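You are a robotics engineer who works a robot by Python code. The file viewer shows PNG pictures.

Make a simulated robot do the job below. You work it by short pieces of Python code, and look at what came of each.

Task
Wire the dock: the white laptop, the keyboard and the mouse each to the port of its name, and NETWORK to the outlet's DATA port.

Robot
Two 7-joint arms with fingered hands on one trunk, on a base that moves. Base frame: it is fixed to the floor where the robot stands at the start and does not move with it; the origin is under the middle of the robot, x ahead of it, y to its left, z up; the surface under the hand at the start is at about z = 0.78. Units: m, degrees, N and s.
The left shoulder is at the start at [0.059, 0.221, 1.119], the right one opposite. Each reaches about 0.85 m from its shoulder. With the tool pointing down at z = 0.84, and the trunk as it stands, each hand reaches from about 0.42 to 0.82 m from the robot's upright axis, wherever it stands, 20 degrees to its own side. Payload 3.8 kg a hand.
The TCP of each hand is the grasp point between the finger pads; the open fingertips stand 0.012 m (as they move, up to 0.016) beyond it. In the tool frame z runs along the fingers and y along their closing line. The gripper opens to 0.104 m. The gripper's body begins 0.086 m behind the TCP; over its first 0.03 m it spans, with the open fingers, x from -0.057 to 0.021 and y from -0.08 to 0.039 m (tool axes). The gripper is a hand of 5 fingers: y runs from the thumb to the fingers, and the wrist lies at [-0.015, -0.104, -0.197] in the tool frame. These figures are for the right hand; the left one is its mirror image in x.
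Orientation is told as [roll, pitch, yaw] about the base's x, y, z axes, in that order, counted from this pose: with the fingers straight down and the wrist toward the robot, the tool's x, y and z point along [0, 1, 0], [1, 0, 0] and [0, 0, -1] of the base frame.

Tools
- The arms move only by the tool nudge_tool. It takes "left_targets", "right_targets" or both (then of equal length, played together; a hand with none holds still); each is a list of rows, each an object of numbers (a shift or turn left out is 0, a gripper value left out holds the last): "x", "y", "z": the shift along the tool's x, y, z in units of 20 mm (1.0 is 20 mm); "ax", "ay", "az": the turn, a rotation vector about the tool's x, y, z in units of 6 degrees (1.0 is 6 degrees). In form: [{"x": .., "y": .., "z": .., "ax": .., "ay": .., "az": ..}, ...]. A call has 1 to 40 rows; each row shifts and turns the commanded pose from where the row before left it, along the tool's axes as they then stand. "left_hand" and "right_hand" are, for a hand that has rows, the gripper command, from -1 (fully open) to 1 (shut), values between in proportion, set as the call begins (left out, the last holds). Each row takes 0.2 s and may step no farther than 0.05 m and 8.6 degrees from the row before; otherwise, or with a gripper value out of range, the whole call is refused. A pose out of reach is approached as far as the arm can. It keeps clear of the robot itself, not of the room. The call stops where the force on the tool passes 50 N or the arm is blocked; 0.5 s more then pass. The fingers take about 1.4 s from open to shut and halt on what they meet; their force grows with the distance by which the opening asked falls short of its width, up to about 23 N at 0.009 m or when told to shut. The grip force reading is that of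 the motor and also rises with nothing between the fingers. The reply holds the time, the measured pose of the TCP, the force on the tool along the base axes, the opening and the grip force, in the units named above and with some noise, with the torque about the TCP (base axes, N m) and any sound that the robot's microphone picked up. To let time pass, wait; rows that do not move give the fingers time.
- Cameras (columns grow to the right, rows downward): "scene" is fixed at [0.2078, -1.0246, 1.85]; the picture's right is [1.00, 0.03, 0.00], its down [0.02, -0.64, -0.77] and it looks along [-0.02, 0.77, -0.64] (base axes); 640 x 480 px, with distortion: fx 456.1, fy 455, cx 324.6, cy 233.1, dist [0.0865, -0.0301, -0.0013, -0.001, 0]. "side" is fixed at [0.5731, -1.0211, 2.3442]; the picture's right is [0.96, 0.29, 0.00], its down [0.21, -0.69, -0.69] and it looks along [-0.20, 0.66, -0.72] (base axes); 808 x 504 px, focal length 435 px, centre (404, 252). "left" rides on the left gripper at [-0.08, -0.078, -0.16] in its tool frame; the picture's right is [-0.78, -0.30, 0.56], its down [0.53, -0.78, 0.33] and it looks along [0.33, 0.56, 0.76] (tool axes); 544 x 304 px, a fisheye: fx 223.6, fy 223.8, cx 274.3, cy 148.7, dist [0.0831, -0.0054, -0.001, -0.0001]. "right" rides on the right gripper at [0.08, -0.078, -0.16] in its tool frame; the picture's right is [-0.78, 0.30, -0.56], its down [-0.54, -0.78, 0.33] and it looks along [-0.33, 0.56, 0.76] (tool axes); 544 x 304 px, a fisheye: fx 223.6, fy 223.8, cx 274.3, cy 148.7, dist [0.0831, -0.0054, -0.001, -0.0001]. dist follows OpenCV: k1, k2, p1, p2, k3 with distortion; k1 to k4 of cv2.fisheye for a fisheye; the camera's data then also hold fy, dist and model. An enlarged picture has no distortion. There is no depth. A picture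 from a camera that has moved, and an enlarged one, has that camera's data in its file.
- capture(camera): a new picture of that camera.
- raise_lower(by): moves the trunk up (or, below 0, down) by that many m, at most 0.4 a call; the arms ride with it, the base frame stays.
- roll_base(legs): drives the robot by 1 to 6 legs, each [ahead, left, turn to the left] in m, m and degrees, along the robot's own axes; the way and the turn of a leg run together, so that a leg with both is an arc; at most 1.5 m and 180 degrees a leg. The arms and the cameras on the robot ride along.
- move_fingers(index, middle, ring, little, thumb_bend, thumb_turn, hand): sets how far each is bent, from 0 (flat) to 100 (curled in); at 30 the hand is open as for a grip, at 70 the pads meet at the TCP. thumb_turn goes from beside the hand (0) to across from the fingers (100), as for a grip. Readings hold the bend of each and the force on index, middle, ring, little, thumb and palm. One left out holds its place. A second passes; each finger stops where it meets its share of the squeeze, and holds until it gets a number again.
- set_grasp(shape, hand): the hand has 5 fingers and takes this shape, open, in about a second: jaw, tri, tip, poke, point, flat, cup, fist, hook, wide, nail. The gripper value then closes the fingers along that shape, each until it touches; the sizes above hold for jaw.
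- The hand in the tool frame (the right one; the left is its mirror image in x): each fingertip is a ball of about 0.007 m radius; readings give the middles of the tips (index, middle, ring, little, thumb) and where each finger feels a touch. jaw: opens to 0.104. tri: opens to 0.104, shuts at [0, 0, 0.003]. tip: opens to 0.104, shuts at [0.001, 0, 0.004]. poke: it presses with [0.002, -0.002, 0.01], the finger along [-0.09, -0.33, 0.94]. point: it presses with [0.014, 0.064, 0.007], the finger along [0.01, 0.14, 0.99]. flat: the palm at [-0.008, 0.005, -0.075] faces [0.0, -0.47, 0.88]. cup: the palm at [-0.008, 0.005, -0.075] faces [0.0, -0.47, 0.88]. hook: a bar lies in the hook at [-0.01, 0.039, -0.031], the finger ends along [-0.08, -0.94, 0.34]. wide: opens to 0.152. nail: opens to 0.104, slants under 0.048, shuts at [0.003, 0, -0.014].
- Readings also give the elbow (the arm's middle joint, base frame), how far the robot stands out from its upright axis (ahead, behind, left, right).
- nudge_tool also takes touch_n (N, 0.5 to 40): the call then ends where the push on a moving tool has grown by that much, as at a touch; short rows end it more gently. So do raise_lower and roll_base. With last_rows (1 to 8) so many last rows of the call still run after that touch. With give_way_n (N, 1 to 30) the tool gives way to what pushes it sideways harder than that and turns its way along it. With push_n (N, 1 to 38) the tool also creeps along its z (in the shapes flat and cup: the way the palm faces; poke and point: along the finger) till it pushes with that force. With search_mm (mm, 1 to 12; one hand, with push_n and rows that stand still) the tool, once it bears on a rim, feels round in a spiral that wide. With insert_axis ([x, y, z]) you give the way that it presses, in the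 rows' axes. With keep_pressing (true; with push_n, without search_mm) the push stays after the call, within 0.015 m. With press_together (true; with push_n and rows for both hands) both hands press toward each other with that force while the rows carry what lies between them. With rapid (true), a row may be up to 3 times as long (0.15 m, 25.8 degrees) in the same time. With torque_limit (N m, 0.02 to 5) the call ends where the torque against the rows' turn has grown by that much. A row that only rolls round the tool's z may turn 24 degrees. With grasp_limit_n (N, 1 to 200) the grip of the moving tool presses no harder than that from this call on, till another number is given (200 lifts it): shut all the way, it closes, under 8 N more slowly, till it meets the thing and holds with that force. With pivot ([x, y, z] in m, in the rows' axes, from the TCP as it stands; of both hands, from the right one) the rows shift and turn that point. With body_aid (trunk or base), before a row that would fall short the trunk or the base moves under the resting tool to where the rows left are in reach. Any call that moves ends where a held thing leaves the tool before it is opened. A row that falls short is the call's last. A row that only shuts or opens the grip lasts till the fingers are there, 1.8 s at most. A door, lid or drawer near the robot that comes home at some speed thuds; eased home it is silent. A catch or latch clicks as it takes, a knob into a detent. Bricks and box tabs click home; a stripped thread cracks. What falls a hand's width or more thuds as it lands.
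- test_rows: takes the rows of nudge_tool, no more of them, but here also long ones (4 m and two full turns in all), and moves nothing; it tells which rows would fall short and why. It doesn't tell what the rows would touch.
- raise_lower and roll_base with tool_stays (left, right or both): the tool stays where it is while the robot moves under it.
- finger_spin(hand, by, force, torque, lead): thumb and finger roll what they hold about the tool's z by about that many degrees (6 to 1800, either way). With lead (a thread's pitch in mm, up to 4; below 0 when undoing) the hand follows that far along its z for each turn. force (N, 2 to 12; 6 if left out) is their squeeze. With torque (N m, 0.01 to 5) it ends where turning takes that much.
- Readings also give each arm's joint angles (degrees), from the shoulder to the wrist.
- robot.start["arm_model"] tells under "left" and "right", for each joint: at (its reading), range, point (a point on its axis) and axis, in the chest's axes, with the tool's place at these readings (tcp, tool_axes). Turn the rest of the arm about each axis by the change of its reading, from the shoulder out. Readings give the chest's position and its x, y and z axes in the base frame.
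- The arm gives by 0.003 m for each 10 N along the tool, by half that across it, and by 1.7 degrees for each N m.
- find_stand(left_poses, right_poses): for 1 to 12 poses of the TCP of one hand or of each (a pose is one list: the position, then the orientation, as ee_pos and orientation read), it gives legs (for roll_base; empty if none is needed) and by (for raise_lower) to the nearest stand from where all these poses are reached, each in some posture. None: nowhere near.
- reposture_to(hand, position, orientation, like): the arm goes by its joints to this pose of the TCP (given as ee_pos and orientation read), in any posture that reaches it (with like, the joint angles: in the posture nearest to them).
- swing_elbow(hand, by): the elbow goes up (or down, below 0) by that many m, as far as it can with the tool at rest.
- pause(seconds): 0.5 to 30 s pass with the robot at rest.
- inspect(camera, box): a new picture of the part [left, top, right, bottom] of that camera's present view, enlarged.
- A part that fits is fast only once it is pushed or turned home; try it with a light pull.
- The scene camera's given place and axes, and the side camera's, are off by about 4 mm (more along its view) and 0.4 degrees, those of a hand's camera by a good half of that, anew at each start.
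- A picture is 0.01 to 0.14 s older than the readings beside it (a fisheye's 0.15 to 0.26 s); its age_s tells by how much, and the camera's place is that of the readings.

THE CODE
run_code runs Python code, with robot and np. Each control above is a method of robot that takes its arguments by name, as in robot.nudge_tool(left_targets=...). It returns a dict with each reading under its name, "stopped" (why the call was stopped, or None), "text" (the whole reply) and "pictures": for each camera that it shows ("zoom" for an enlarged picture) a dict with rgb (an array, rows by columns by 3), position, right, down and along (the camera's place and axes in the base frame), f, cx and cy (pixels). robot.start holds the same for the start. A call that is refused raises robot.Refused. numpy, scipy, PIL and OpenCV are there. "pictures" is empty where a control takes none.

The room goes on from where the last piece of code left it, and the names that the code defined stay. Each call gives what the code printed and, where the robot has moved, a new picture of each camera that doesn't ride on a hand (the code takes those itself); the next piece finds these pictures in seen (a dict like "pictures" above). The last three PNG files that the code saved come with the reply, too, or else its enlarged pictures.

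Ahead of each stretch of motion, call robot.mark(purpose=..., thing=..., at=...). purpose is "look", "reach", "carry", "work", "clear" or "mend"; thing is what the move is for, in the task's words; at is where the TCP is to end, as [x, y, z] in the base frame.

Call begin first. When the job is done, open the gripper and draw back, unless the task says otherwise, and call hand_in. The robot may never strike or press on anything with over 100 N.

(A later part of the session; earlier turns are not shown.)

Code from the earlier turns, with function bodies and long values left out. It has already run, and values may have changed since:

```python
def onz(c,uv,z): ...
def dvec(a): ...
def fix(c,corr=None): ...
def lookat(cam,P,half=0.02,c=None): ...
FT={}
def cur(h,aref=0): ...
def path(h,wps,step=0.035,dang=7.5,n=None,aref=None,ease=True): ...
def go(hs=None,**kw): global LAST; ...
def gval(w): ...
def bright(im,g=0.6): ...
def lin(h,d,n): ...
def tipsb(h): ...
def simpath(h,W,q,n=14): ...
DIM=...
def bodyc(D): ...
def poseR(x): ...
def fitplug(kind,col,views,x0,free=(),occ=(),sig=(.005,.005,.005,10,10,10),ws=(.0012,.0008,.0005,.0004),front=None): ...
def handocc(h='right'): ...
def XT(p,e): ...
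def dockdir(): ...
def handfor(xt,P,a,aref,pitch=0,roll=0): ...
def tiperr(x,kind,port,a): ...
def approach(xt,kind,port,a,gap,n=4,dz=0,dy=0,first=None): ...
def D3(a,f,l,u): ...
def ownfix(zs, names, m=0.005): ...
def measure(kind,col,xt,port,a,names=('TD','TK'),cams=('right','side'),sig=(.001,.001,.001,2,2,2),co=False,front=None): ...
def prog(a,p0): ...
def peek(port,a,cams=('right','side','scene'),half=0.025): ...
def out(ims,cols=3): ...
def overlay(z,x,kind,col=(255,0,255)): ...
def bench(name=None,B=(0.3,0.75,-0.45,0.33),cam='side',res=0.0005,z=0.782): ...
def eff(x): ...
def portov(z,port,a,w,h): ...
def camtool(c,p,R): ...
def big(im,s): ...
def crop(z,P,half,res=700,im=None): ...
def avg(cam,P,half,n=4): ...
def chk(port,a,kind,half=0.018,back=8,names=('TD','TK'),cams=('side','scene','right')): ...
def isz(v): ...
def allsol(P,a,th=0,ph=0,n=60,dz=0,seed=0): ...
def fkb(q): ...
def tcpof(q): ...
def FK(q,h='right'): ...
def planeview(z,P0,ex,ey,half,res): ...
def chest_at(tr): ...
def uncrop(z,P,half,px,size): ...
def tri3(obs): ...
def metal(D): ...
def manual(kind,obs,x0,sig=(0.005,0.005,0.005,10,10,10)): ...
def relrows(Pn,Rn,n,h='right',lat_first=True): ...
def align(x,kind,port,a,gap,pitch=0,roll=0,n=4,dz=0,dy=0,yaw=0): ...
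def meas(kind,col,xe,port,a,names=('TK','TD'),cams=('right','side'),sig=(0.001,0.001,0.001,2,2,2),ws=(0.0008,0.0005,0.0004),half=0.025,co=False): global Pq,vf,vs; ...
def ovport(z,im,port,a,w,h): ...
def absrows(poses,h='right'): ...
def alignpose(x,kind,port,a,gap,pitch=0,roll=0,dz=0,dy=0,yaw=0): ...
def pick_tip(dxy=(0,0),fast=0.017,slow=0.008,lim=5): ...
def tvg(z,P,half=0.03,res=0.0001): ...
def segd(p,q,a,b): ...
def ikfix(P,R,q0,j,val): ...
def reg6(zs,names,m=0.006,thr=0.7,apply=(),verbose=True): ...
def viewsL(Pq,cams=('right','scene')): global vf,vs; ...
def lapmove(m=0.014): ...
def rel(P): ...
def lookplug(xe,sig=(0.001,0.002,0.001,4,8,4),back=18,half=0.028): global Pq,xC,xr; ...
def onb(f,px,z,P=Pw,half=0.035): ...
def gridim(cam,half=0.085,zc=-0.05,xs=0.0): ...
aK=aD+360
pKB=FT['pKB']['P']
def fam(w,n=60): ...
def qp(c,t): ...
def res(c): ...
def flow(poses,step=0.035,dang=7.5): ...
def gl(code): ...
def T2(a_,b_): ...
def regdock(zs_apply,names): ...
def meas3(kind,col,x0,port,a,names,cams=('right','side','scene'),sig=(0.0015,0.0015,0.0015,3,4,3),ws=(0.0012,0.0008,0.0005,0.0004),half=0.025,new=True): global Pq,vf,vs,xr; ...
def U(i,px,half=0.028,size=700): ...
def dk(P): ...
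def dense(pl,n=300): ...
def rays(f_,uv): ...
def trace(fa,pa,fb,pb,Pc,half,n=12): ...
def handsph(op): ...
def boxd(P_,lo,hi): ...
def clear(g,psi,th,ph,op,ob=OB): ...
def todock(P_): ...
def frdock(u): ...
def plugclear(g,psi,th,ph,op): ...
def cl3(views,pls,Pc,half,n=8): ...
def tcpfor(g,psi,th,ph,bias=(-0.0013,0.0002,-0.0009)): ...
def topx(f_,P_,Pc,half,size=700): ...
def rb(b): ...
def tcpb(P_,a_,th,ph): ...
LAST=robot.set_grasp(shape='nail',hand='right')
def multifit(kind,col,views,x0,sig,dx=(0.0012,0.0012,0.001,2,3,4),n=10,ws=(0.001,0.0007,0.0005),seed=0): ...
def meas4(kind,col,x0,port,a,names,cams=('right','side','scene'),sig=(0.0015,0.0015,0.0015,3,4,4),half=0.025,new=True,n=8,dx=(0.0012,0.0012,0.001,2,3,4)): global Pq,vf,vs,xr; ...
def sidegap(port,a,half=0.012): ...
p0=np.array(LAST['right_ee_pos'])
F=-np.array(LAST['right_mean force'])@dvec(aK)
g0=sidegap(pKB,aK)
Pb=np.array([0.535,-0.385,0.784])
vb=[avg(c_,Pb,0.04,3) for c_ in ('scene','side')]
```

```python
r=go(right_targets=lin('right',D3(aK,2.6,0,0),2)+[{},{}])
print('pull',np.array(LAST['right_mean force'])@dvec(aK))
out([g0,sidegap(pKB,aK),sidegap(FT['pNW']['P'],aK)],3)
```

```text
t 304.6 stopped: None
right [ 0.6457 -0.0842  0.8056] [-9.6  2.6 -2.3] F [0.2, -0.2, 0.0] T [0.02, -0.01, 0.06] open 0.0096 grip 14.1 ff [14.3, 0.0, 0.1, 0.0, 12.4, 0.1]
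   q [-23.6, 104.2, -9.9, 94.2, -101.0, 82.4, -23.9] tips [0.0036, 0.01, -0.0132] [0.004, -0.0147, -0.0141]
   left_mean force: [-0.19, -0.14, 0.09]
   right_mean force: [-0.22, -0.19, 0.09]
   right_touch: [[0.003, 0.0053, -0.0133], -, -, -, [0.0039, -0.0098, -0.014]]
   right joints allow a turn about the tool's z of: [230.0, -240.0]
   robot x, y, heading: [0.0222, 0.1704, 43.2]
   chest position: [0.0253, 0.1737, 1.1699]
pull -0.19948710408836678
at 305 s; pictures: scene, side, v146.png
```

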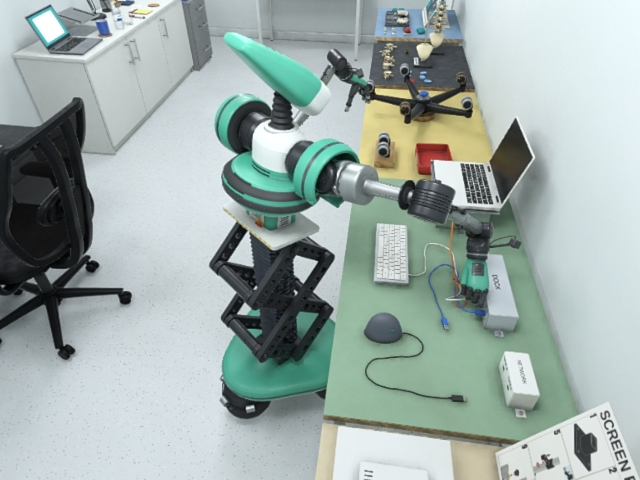

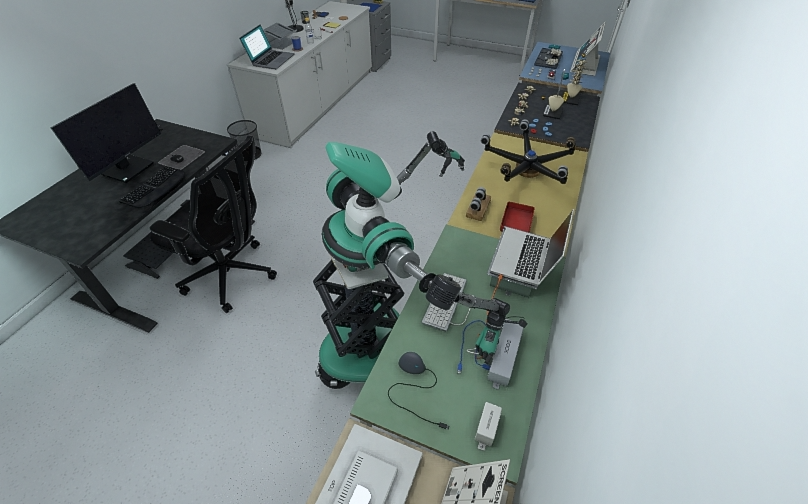

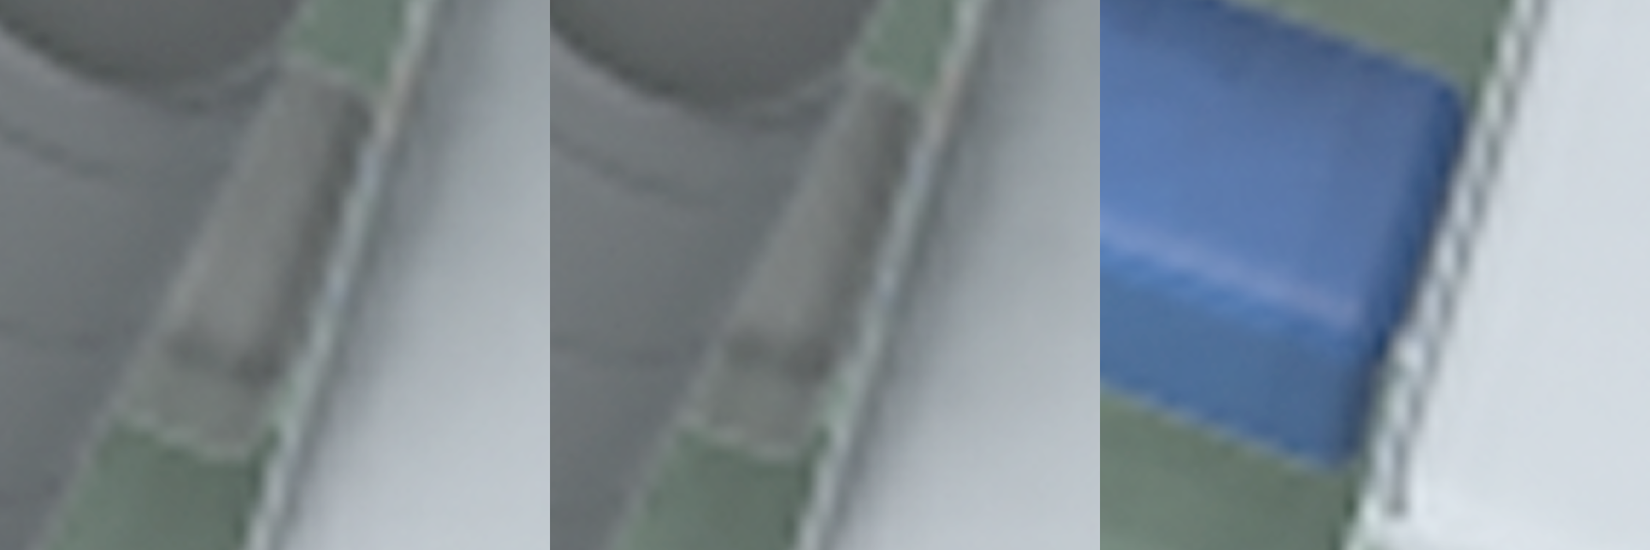

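```python
r=go(right_targets=lin('right',D3(aK,9.0,0.6,0),6)+[{},{}],touch_n=15)
F=-np.array(LAST['right_mean force'])@dvec(aK); print(F); g0=sidegap(pKB,aK)
r=go(right_targets=lin('right',D3(aK,-(F*0.62-0.6),-0.9,0),4)+[{},{}])
print('pull',np.array(LAST['right_mean force'])@dvec(aK))
out([g0,sidegap(pKB,aK)],2)
```

```text
t 306.4 stopped: None
right [ 0.6483 -0.0846  0.8045] [-9.8  2.7 -2.4] F [-12.5, -1.3, 0.2] T [0.01, -0.2, 0.02] open 0.01 grip 13.5 ff [15.0, 0.1, 0.0, 0.0, 12.3, 0.0]
   q [-26.8, 103.7, -6.4, 92.6, -101.1, 82.8, -24.7] tips [0.0035, 0.0109, -0.0133] [0.0, -0.0147, -0.0149]
   left_mean force: [0.49, 0.05, 0.2]
   right_mean force: [-12.09, -1.08, 1.42]
   right_touch: [[0.0027, 0.0074, -0.014], -, -, -, [0.0012, -0.0084, -0.0159]]
   right joints allow a turn about the tool's z of: [230.0, -250.0]
   robot x, y, heading: [0.0222, 0.1704, 43.2]
   chest position: [0.0241, 0.1735, 1.17]
11.916941993484002
t 307.6 stopped: None
right [ 0.6476 -0.0837  0.8059] [-9.5  2.7 -2.4] F [-3.0, -0.4, -1.9] T [0.01, -0.03, 0.05] open 0.0099 grip 13.8 ff [15.7, 0.0, 0.0, 0.0, 13.0, 0.1]
   q [-24.2, 103.9, -9.2, 93.7, -101.2, 82.5, -24.2] tips [0.0035, 0.0109, -0.0133] [0.0023, -0.0134, -0.0148]
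   left_mean force: [-0.32, -0.46, -0.44]
   right_mean force: [-2.47, -1.15, -0.64]
   right_touch: [[0.0038, 0.0069, -0.0142], -, -, -, [0.0026, -0.0092, -0.0152]]
   right joints allow a turn about the tool's z of: [230.0, -240.0]
   robot x, y, heading: [0.0225, 0.1705, 43.2]
   chest position: [0.0255, 0.1738, 1.1704]
pull -2.3399134285103522
at 308 s; pictures: scene, side, v147.png
```

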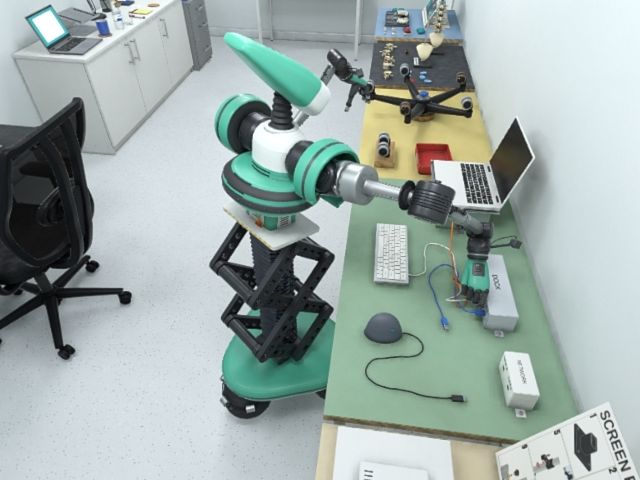

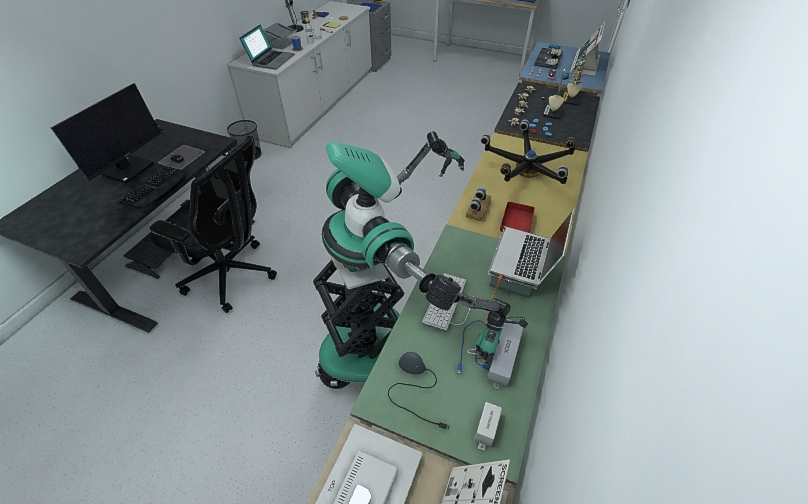

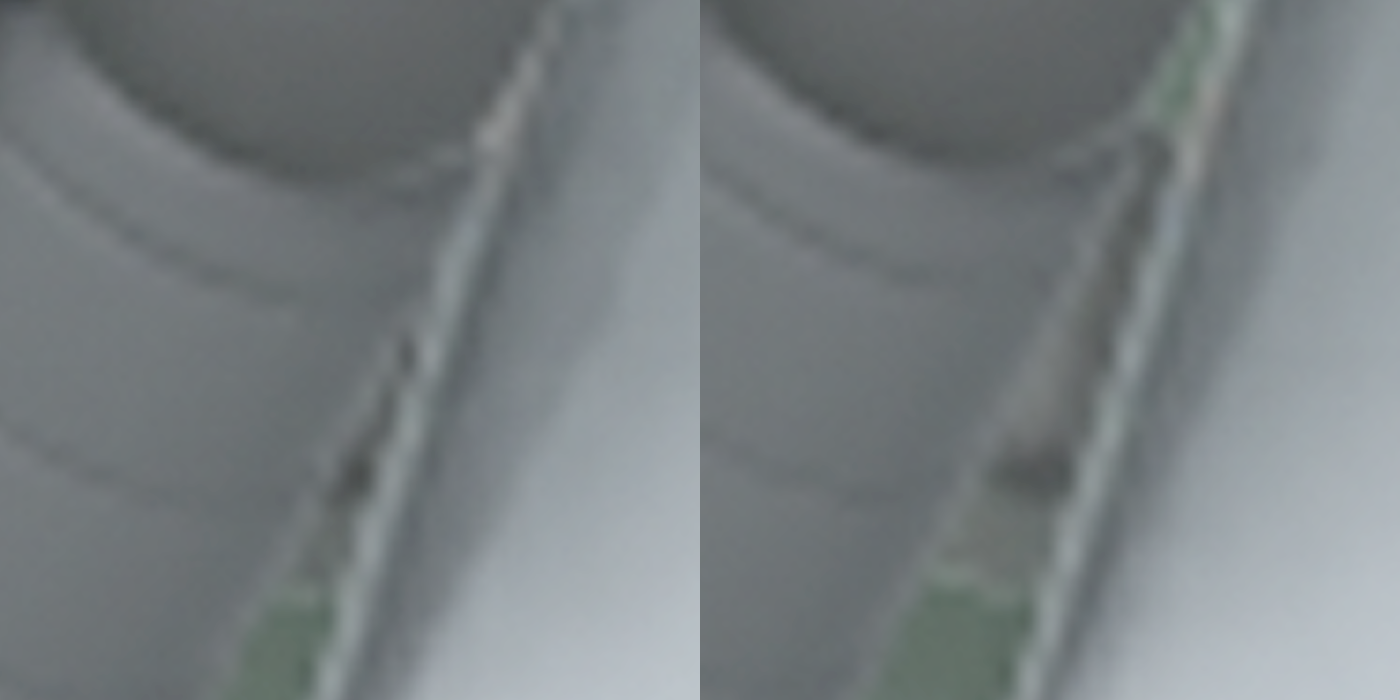

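```python
f0=fix(vb[0])
A_=[np.array(onz(f0,uncrop(f0,Pb,0.04,px,550),0.7875)).ravel() for px in ((138,212),(150,308),(338,222),(355,315))]
fr_=(A_[2]+A_[3])/2; re_=(A_[0]+A_[1])/2; aB=np.degrees(np.arctan2(*(fr_-re_)[[1,0]])); print(fr_,aB)
xB,Db,ims=fitplug('A','black',vb,np.r_[fr_[:2],0.7838,aB,0,0],free=('L','W','T','l'),sig=(0.002,0.002,0.0005,4,1,2),ws=(0.0015,0.0012,0.0008,0.0006))
out(ims,2)
aB=xB[3]+360; gB=xB[:3]-dvec(aB)*0.0185; tB=gB-dvec(aB)*0.002+[0.001,0,0]; print(tB)
c1=cur('right',360)
wps=[list(np.r_[c1[:3]+D3(aK,-4,-1.2,16),c1[3:]]),[0.622,-0.100,0.858,352,2,-1],[0.565,-0.24,0.875,356,0,0],[tB[0]+0.003,tB[1]+0.015,0.84,aB,0,0],[tB[0],tB[1],0.805,aB,0,0]]
rows=path('right',wps,aref=360); print(len(rows),robot.test_rows(right_targets=rows)['text'])
print(simpath('right',np.array([c1]+wps+[[tB[0],tB[1],0.773,aB,0,0],[0.48,-0.25,0.83,370,0,0],[0.48,-0.08,0.85,375,0,0],[0.56,0.01,0.85,360,0,0],[0.635,0.018,0.806,aK,0,0]],float),np.array(LAST['right_joint angles'])))
```

```text
[ 0.5435 -0.3859  0.7875] -1.211076644103178
plug [ 0.5444 -0.3865  0.784 ] yaw,pitch,roll [-1.8  0.   0.7] sd [0.46 0.13 0.24] [0.4 0.8 1.1] n [84, 86] med 0.29 {'L': 27.54, 'W': 16.13, 'T': 8.38, 'l': 9.13}
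[ 0.5249 -0.3858  0.784 ]
13 every row is in reach
right fingertips at the last pose, as now bent (base frame): [[0.527, -0.397, 0.819], [0.516, -0.384, 0.864], [0.5, -0.381, 0.87], [0.488, -0.379, 0.875], [0.527, -0.372, 0.82]]
[  0.643  -0.084   0.822 350.5     2.7    -2.4  ] [-17. 107. -16.  96. -98.  82. -24.] 0.0 [ 0.44 -0.13  1.23]
[  0.622  -0.1     0.858 352.      2.     -1.   ] [  4. 114. -37. 105. -96.  79. -27.] 0.0 [ 0.41 -0.14  1.27]
[  0.565  -0.24    0.875 356.      0.      0.   ] [ 29. 128. -75. 110. -99.  62. -43.] 0.0 [ 0.34 -0.18  1.31]
[  0.528  -0.371   0.84  358.202   0.      0.   ] [ 23. 126. -93.  97. -97.  37. -53.] 0.0 [ 0.35 -0.18  1.31]
[  0.525  -0.386   0.805 358.202   0.      0.   ] [  8. 119. -90.  92. -93.  26. -49.] 0.0 [ 0.39 -0.16  1.28]
[  0.525  -0.386   0.773 358.202   0.      0.   ] [  2. 114. -86.  89. -95.  24. -44.] 0.0 [ 0.4  -0.16  1.26]
[  0.48  -0.25   0.83 370.     0.     0.  ] [  13.  133.  -84.  126. -127.   39.  -21.] 0.0 [ 0.35 -0.14  1.34]
[  0.48  -0.08   0.85 375.     0.     0.  ] [  24.  125.  -64.  142. -119.   72.  -19.] 0.0 [ 0.36 -0.17  1.31]
[  0.56   0.01   0.85 360.     0.     0.  ] [   7.   98.  -26.  119. -106.   99.  -17.] 0.0 [ 0.42 -0.15  1.19]
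[  0.635   0.018   0.806 354.15    0.      0.   ] [  32.   77.  -42.   95. -120.  108.  -27.] 0.0 [ 0.44 -0.13  1.1 ]
[  31.5288   76.9036  -42.0966   95.0993 -120.3086  107.8682  -27.0203]
at 308 s; pictures: scene, side, v148.png
```

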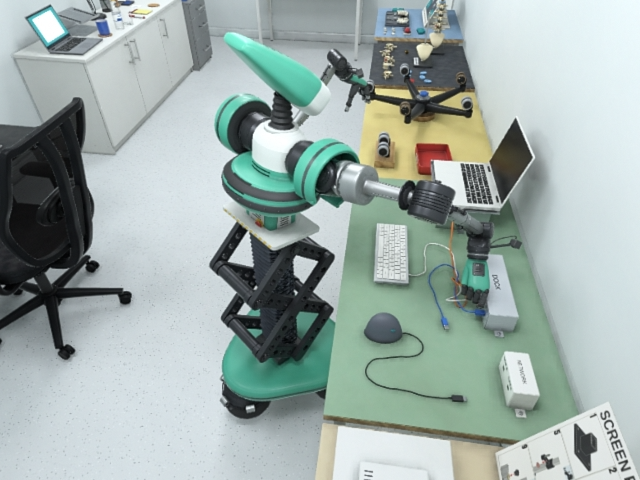

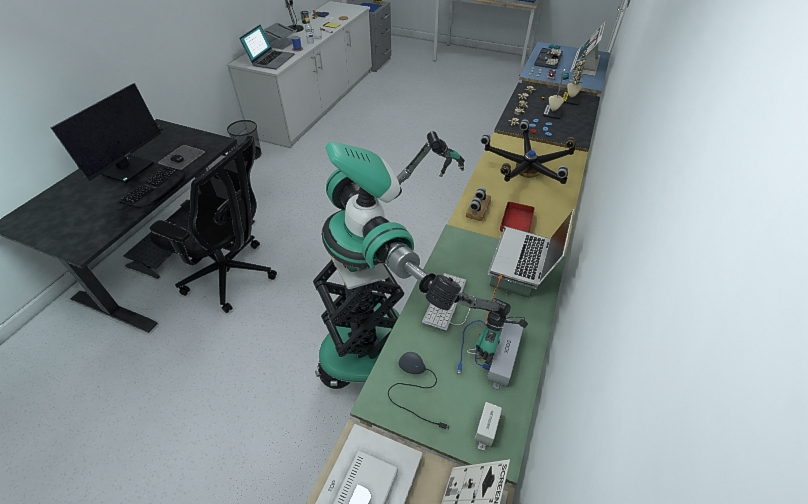

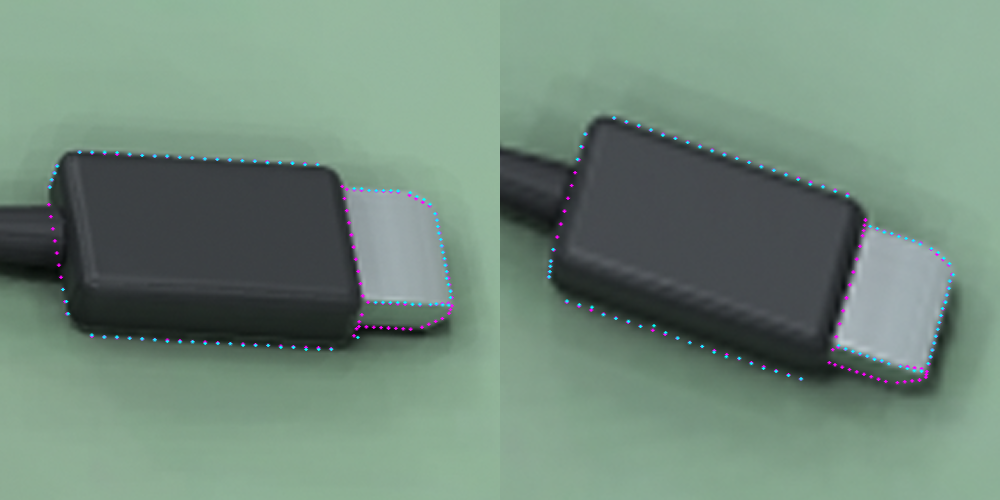

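```python
DIM['A']['l']=0.0096
robot.mark(purpose="clear",thing="keyboard's white plug in the KEYBOARD port",at=[0.622,-0.100,0.858])
r=go(right_targets=lin('right',D3(aK,-1.8,-1.2,0.3),2)+[{}],right_hand=gval(0.0175))
ff=LAST['right_finger forces']
if max(ff)<1.0:
    c1=cur('right',360)
    r=go(right_targets=path('right',[list(np.r_[c1[:3]+D3(aK,-4,0,16),c1[3:]]),[0.630,-0.088,0.845,351,2,-2]],step=0.02,aref=360,ease=False),touch_n=4)
    if not r['stopped']:
        robot.mark(purpose="reach",thing="mouse's black plug",at=[float(tB[0]),float(tB[1]),0.773])
        wps=[[0.612,-0.115,0.868,352,2,-2],[0.565,-0.24,0.875,356,0,-3],[tB[0]+0.003,tB[1]+0.015,0.84,aB,0,-3.5],[tB[0],tB[1]+0.001,0.803,aB,0,-3.5]]
        r=go(right_targets=path('right',wps,aref=360)+[{}],right_hand=gval(0.026))
```

```text
t 308.7 stopped: None
right [ 0.6459 -0.0852  0.8061] [-9.6  2.7 -2.4] F [0.3, -2.1, -0.9] T [0.04, 0.0, 0.02] open 0.0177 grip 0.1 ff [0.1, 0.1, 0.0, 0.0, 5.2, 0.0]
   q [-22.8, 104.2, -10.8, 94.2, -100.9, 82.3, -24.1] tips [0.0039, 0.0138, -0.014] [0.0018, -0.0174, -0.0149]
   right_touch: [-, -, -, -, [0.0005, -0.0468, -0.0185]]
   right joints allow a turn about the tool's z of: [230.0, -240.0]
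   robot x, y, heading: [0.0224, 0.1704, 43.2]
   chest position: [0.0258, 0.1737, 1.1704]
at 309 s; pictures: scene, side
```

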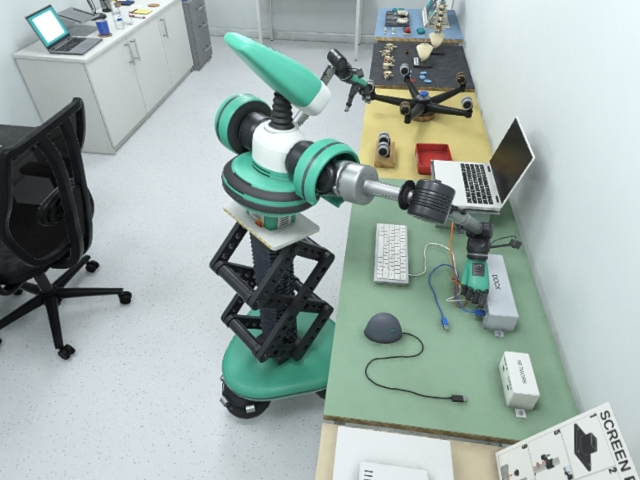

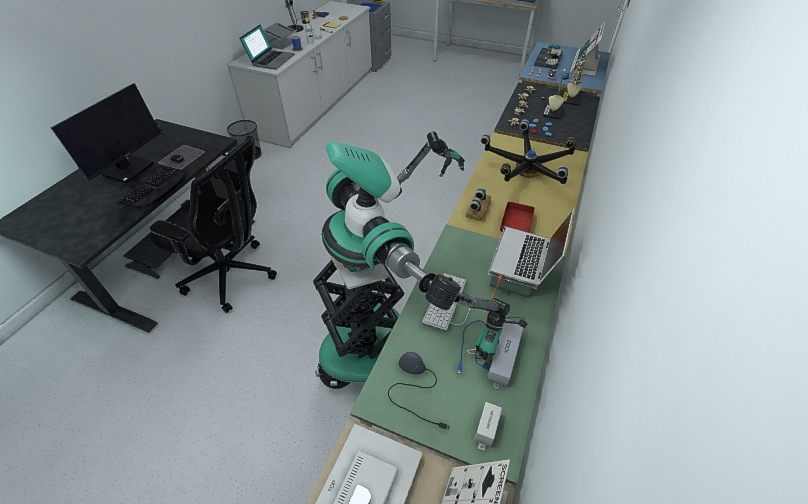

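```python
c1=cur('right',360)
wps=[list(np.r_[c1[:3]+D3(aK,0,-0.3,3),c1[3],c1[4],c1[5]+4]),list(np.r_[c1[:3]+D3(aK,-3,-0.5,14),c1[3],c1[4],c1[5]+5]),[0.632,-0.088,0.842,351,2,1]]
r=go(right_targets=path('right',wps,step=0.008,dang=3,aref=360,ease=False),touch_n=6)
ims=[sidegap(FT[n_]['P'],aK,0.02) for n_ in ('pKB','pLA')]
out(ims,2)
```

```text
t 311.1 stopped: None
right [ 0.6323 -0.089   0.8411] [-8.8  2.3  1.1] F [-0.6, 0.5, -0.2] T [-0.01, -0.01, -0.03] open 0.0169 grip 0.1 ff [0.0, 0.0, 0.0, 0.1, 0.1, 0.0]
   q [-6.1, 114.3, -30.0, 101.7, -92.5, 74.7, -25.8] tips [0.0024, 0.0166, -0.0124] [0.0018, -0.0174, -0.0149]
   right joints allow a turn about the tool's z of: [240.0, -240.0]
   robot x, y, heading: [0.0223, 0.1704, 43.2]
   chest position: [0.0257, 0.174, 1.1704]
at 311 s; pictures: scene, side, v149.png
```

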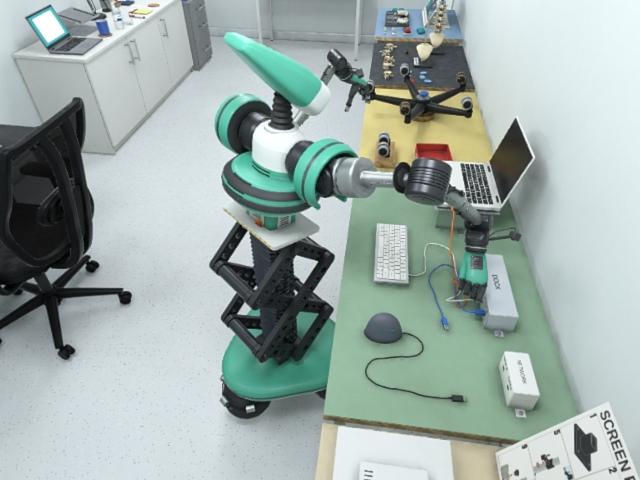

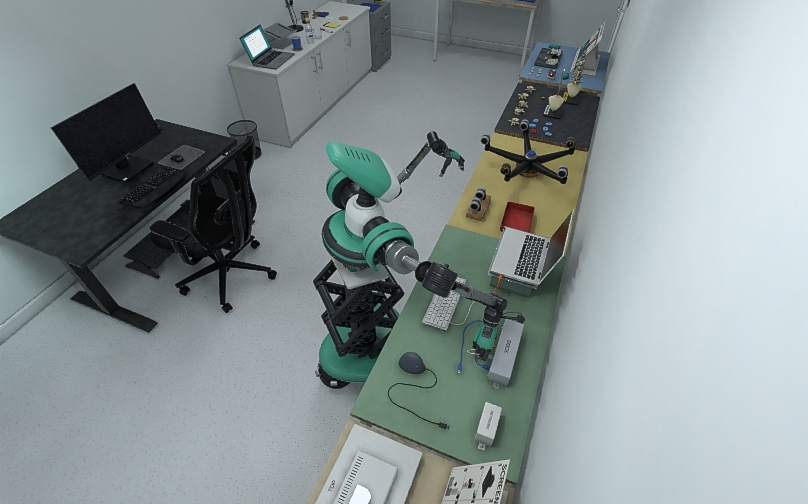

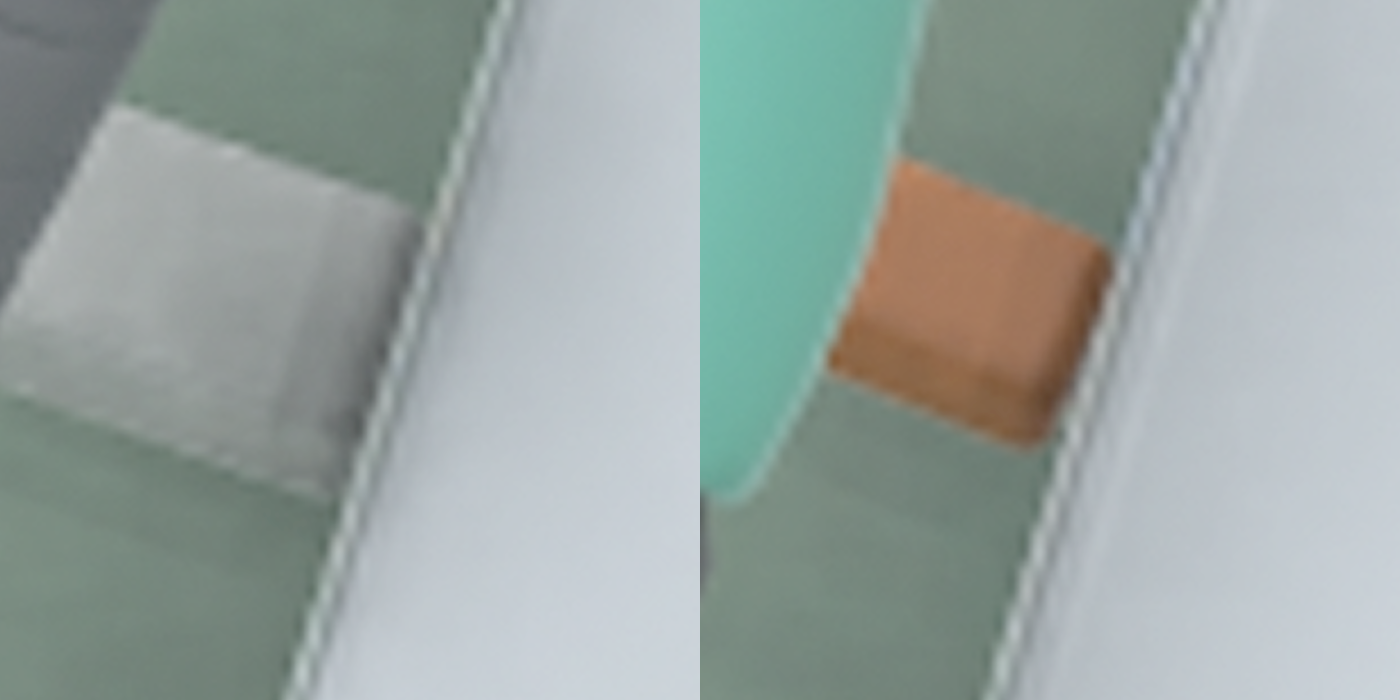

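```python
robot.mark(purpose="reach",thing="mouse's black plug",at=[float(tB[0]),float(tB[1]),0.773])
wps=[[0.612,-0.120,0.862,352,2,0],[0.565,-0.24,0.868,356,0,-2],[tB[0]+0.003,tB[1]+0.015,0.838,aB,0,-3.5],[tB[0],tB[1]+0.001,0.803,aB,0,-3.5]]
r=go(right_targets=path('right',wps,aref=360)+[{},{}],right_hand=gval(0.026))
Pq=xB[:3]-poseR(xB)[:,0]*0.008; vr=lookat('right',Pq,0.03)
xB2,ims=multifit('A','black',[vr],xB+np.r_[0.001,0,0,0,0,0],(0.003,0.003,0.0003,3,0.5,0.5),dx=(0.002,0.002,0,1,0,0),ws=(0.0015,0.0008,0.0005))
tb=tipsb('right'); print(tb)
out(ims+[sidegap(FT[n_]['P'],aK,0.02) for n_ in ('pKB','pLA','pNW')],2)
```

```text
t 314.0 stopped: None
right [ 0.5235 -0.3842  0.8049] [-2.1 -0.3 -3.3] F [-0.5, 0.2, 0.4] T [0.01, 0.02, -0.01] open 0.0256 grip 0.0 ff [0.0, 0.0, 0.1, 0.1, 0.1, 0.0]
   q [7.1, 118.8, -87.8, 93.9, -100.4, 30.6, -40.7] tips [0.003, 0.0198, -0.0125] [0.0017, -0.0208, -0.015]
   left_mean force: [-0.2, -0.04, 0.1]
   right_mean force: [0.42, -0.18, 0.32]
   right joints allow a turn about the tool's z of: [100.0, -140.0]
   robot x, y, heading: [0.0223, 0.1705, 43.2]
   chest position: [0.0256, 0.1739, 1.1705]
plug [ 0.5432 -0.3872  0.784 ] yaw,pitch,roll [-1.7 -0.1  0.7] sd [0.12 0.19 0.29] [1.2 0.4 0.5] n [29] med 0.29 {}
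[[ 0.5259 -0.4033  0.8185]
 [ 0.5261 -0.3627  0.8187]]
at 314 s; pictures: scene, side, v150.png
```

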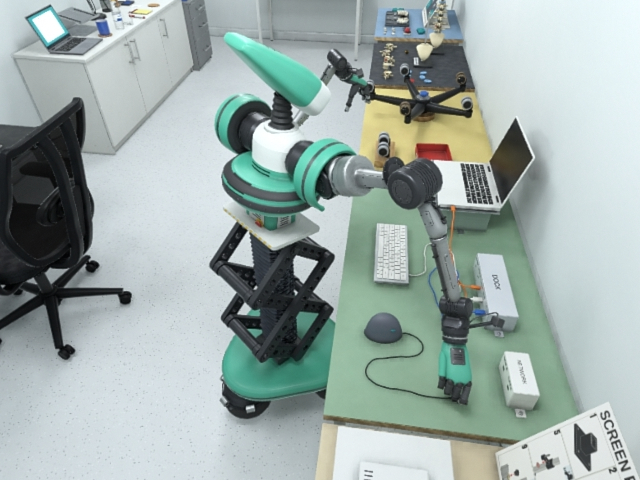

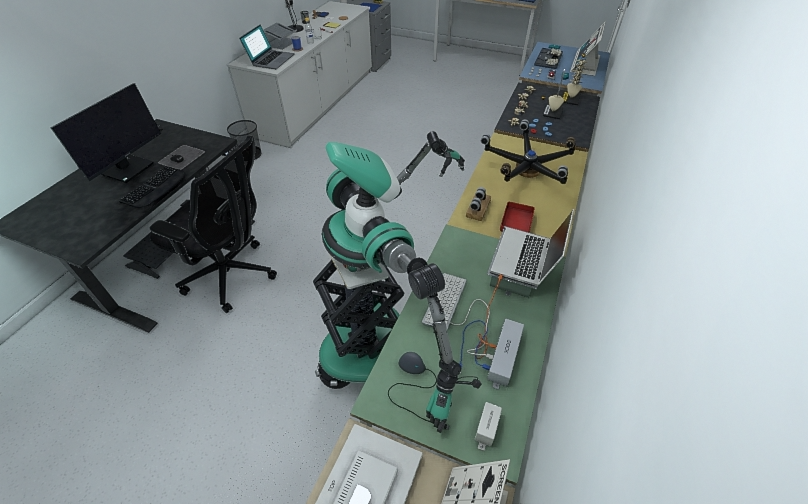

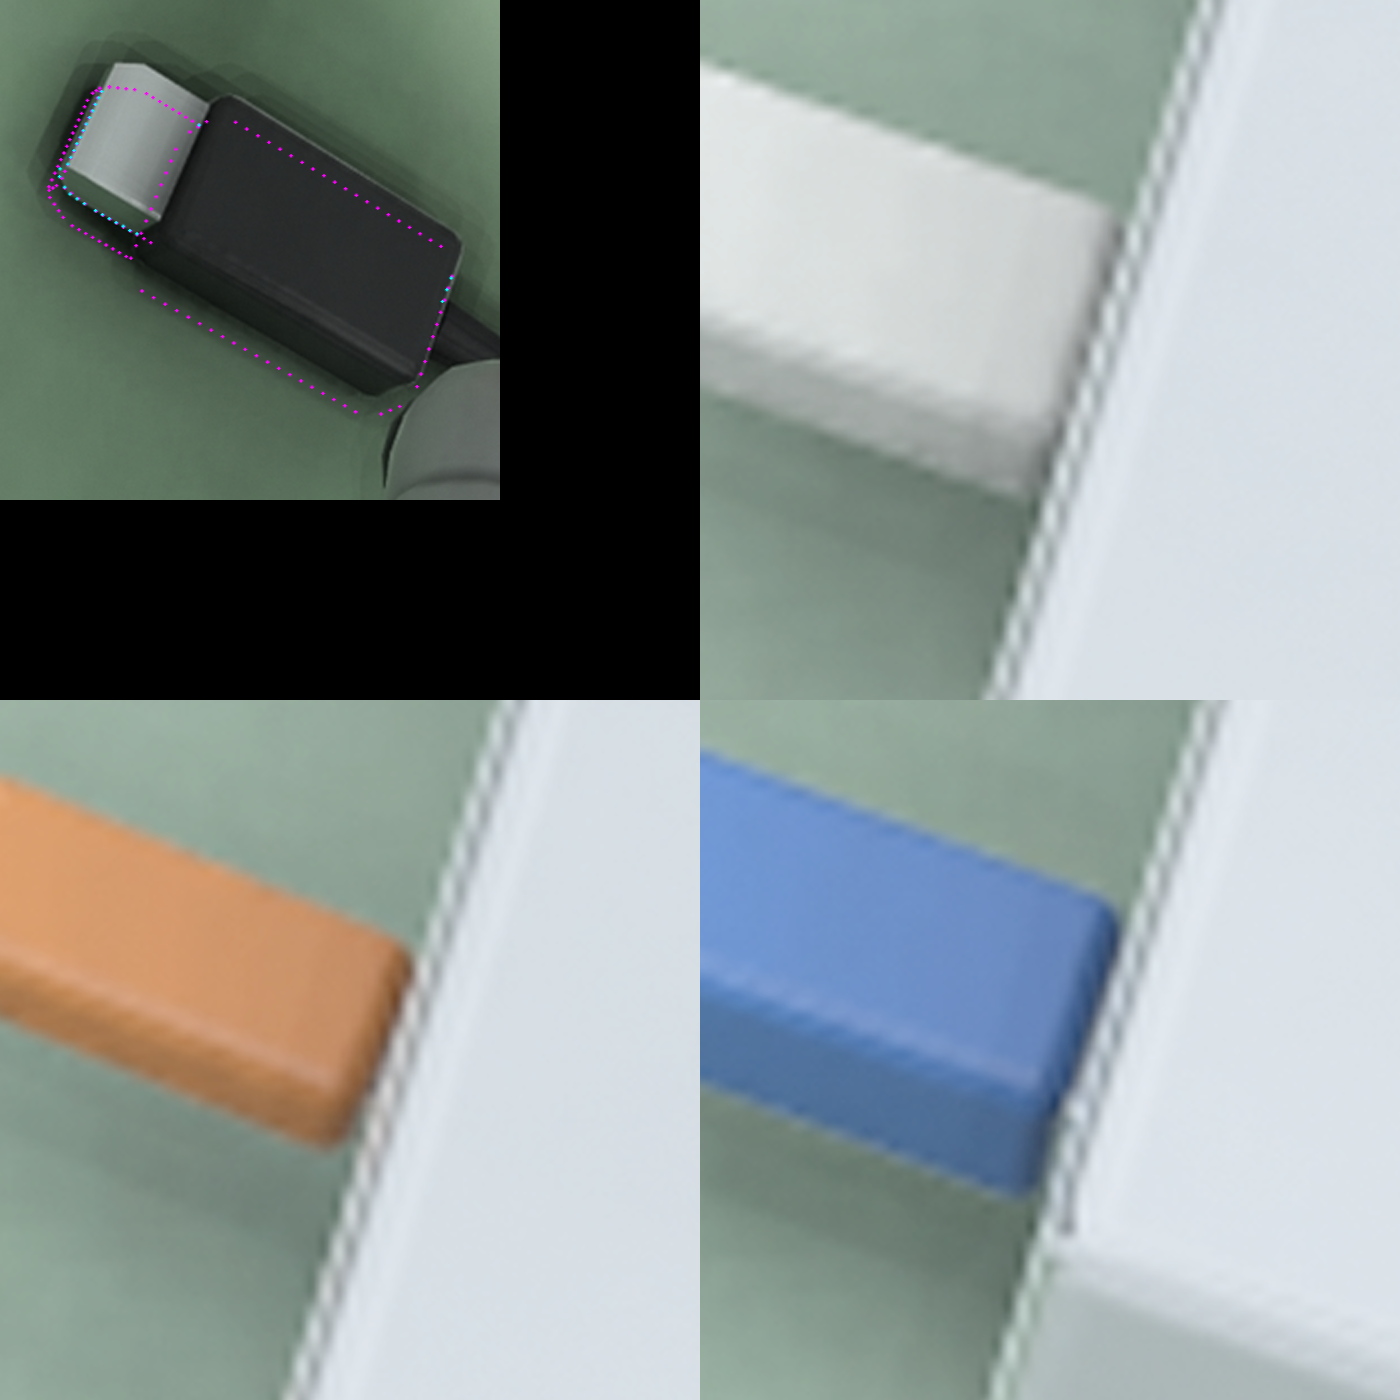

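```python
xB2,_,ims=fitplug('A','black',[vr],xB2+np.r_[0,-0.0026,0,0,0,0],occ=handocc('right'),sig=(0.002,0.002,0.0003,3,0.5,0.5),ws=(0.001,0.0008,0.0005))
def seat(kind,col,port,a,cams=('side','scene')):
    xh_=np.r_[FT[port]['P'],a,0,0]; Pq_=xh_[:3]+D3(a,-13,0,0); v_=[avg(c_,Pq_,0.025,3) for c_ in cams]
    x_,_,im_=fitplug(kind,col,v_,xh_,sig=(0.001,0.0004,0.0004,5,5,3),ws=(0.0015,0.001,0.0006,0.0004)); tiperr(x_,kind,port,a)
    d_=x_[:3]-FT[port]['P']; print('  body front',np.round([d_@dvec(a)*1000,d_@dvec(a+90)*1000,d_[2]*1000],2)); return x_,im_
xo,io_=seat('C','orange','pLA',aK); xw_,iw=seat('A','white','pKB',aK); xn_,in_=seat('N','blue','pNW',aK)
out(ims+io_+iw[:1]+in_,3)
```

```text
plug [ 0.5432 -0.3894  0.784 ] yaw,pitch,roll [-2.2 -0.3  0.5] sd [0.12 0.16 0.28] [0.3 0.4 0.4] n [77] med 0.34 {}
plug [ 0.6645 -0.0345  0.8181] yaw,pitch,roll [350.5   1.   -5.7] sd [0.15 0.21 0.25] [1.  1.2 1.1] n [41, 51] med 0.18 {}
tip: along 6.52  left -0.10  up -0.01 | yaw -3.7 pitch(down+) 1.0 roll -5.7
  body front [-0.16  0.33  0.11]
plug [ 0.6594 -0.0842  0.8182] yaw,pitch,roll [354.4   0.7  -1.8] sd [0.14 0.21 0.27] [0.9 1.2 1. ] n [48, 45] med 0.12 {}
tip: along 9.53  left 0.13  up 0.14 | yaw 0.3 pitch(down+) 0.7 roll -1.8
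  body front [-0.07  0.09  0.26]
plug [ 0.654  -0.1334  0.8177] yaw,pitch,roll [354.8   2.6  -2.4] sd [0.11 0.2  0.23] [0.7 0.9 1.2] n [49, 68] med 0.25 {}
tip: along 12.56  left 0.46  up -0.87 | yaw 0.7 pitch(down+) 2.6 roll -2.4
  body front [-0.43  0.31 -0.29]
at 314 s; pictures: v151.png
```

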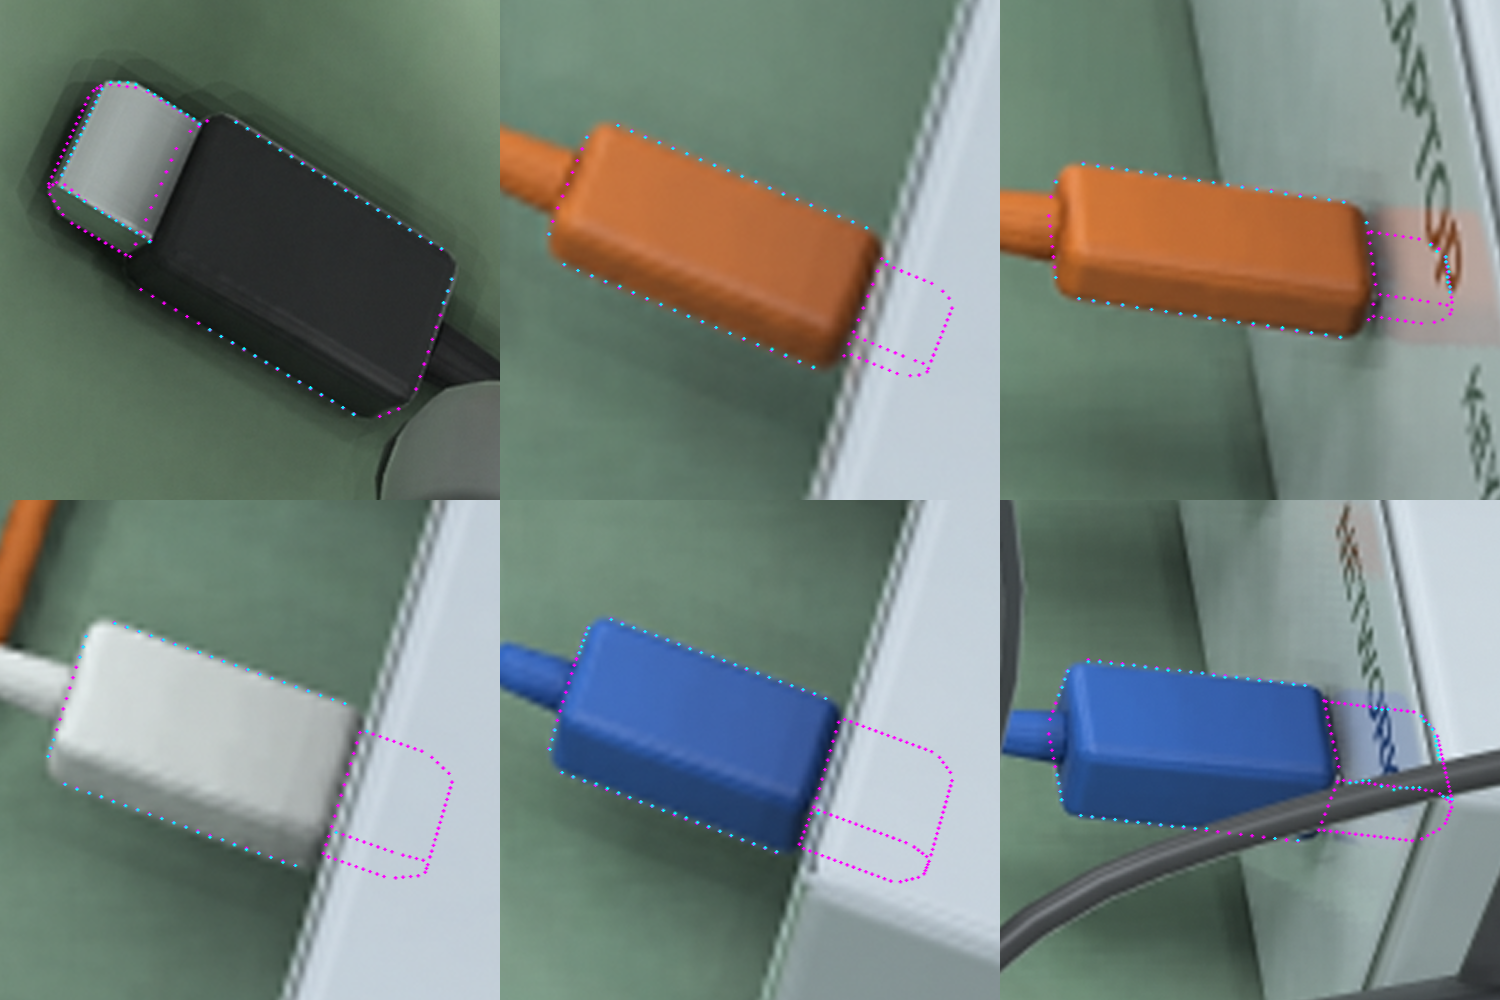

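```python
rows=lin('right',[-0.0012,-0.0052,-0.016],2)+lin('right',[0,0,-0.010],2)+lin('right',[0,0,-0.011],7)
r=go(right_targets=rows,touch_n=3)
print(tipsb('right'))
if r['stopped']:
    r=go(right_targets=[{},{}],right_hand=1,grasp_limit_n=5,push_n=4)
    ff=LAST['right_finger forces']
    if min(ff[0],ff[4])<2.5: r=go(right_targets=[{},{}],push_n=4)
print(tipsb('right'))
Pc=xB[:3]-dvec(aB)*0.010
out([bright(crop(fix(lookat(c_,Pc,0.03)),Pc,0.03)) for c_ in ('scene','side','right')],3)
```

```text
t 316.7 stopped: stopped in row 10 (right hand): the force on the tool changed by as much as was asked; the commanded pose now lies on the row's line, as far along as the tool got
right [ 0.5222 -0.3893  0.7741] [-2.1 -0.3 -3.3] F [0.2, -0.1, 1.3] T [0.04, -0.02, -0.04] open 0.0257 grip 0.0 ff [0.0, 0.0, 0.0, 0.0, 1.3, 0.1]
   q [6.4, 113.2, -88.2, 89.7, -102.7, 29.8, -37.8] tips [0.003, 0.0198, -0.0125] [0.0017, -0.0208, -0.015]
   right_touch: [-, -, -, -, [0.0005, -0.0219, -0.0082]]
   right joints allow a turn about the tool's z of: [90.0, -30.0]
   robot x, y, heading: [0.0223, 0.1704, 43.2]
   chest position: [0.0255, 0.174, 1.1704]
   stopped in row 10 (right hand): the force on the tool changed by as much as was asked; the commanded pose now lies on the row's line, as far along as the tool got
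[[ 0.5246 -0.4084  0.7877]
 [ 0.5248 -0.3678  0.7879]]
t 318.7 stopped: None
right [ 0.522  -0.389   0.7738] [-2.1 -0.2 -3.6] F [-0.4, 2.6, 4.4] T [-0.01, 0.01, 0.02] open 0.0109 grip 5.5 ff [6.7, 0.0, 0.0, 0.0, 8.9, 0.0]
   q [6.4, 113.0, -88.2, 89.6, -103.0, 29.8, -37.6] tips [0.0026, 0.0116, -0.012] [0.0026, -0.0145, -0.0155]
   left_mean force: [0.04, -0.16, 0.1]
   right_mean force: [-0.06, 1.27, 3.84]
   right_touch: [[0.002, 0.0066, -0.0107], -, -, -, [0.001, -0.0099, -0.0109]]
   right joints allow a turn about the tool's z of: [90.0, -30.0]
   robot x, y, heading: [0.0223, 0.1705, 43.2]
   chest position: [0.0252, 0.175, 1.1698]
[[ 0.5242 -0.3999  0.7865]
 [ 0.5252 -0.3737  0.7883]]
at 319 s; pictures: scene, side, v152.png
```

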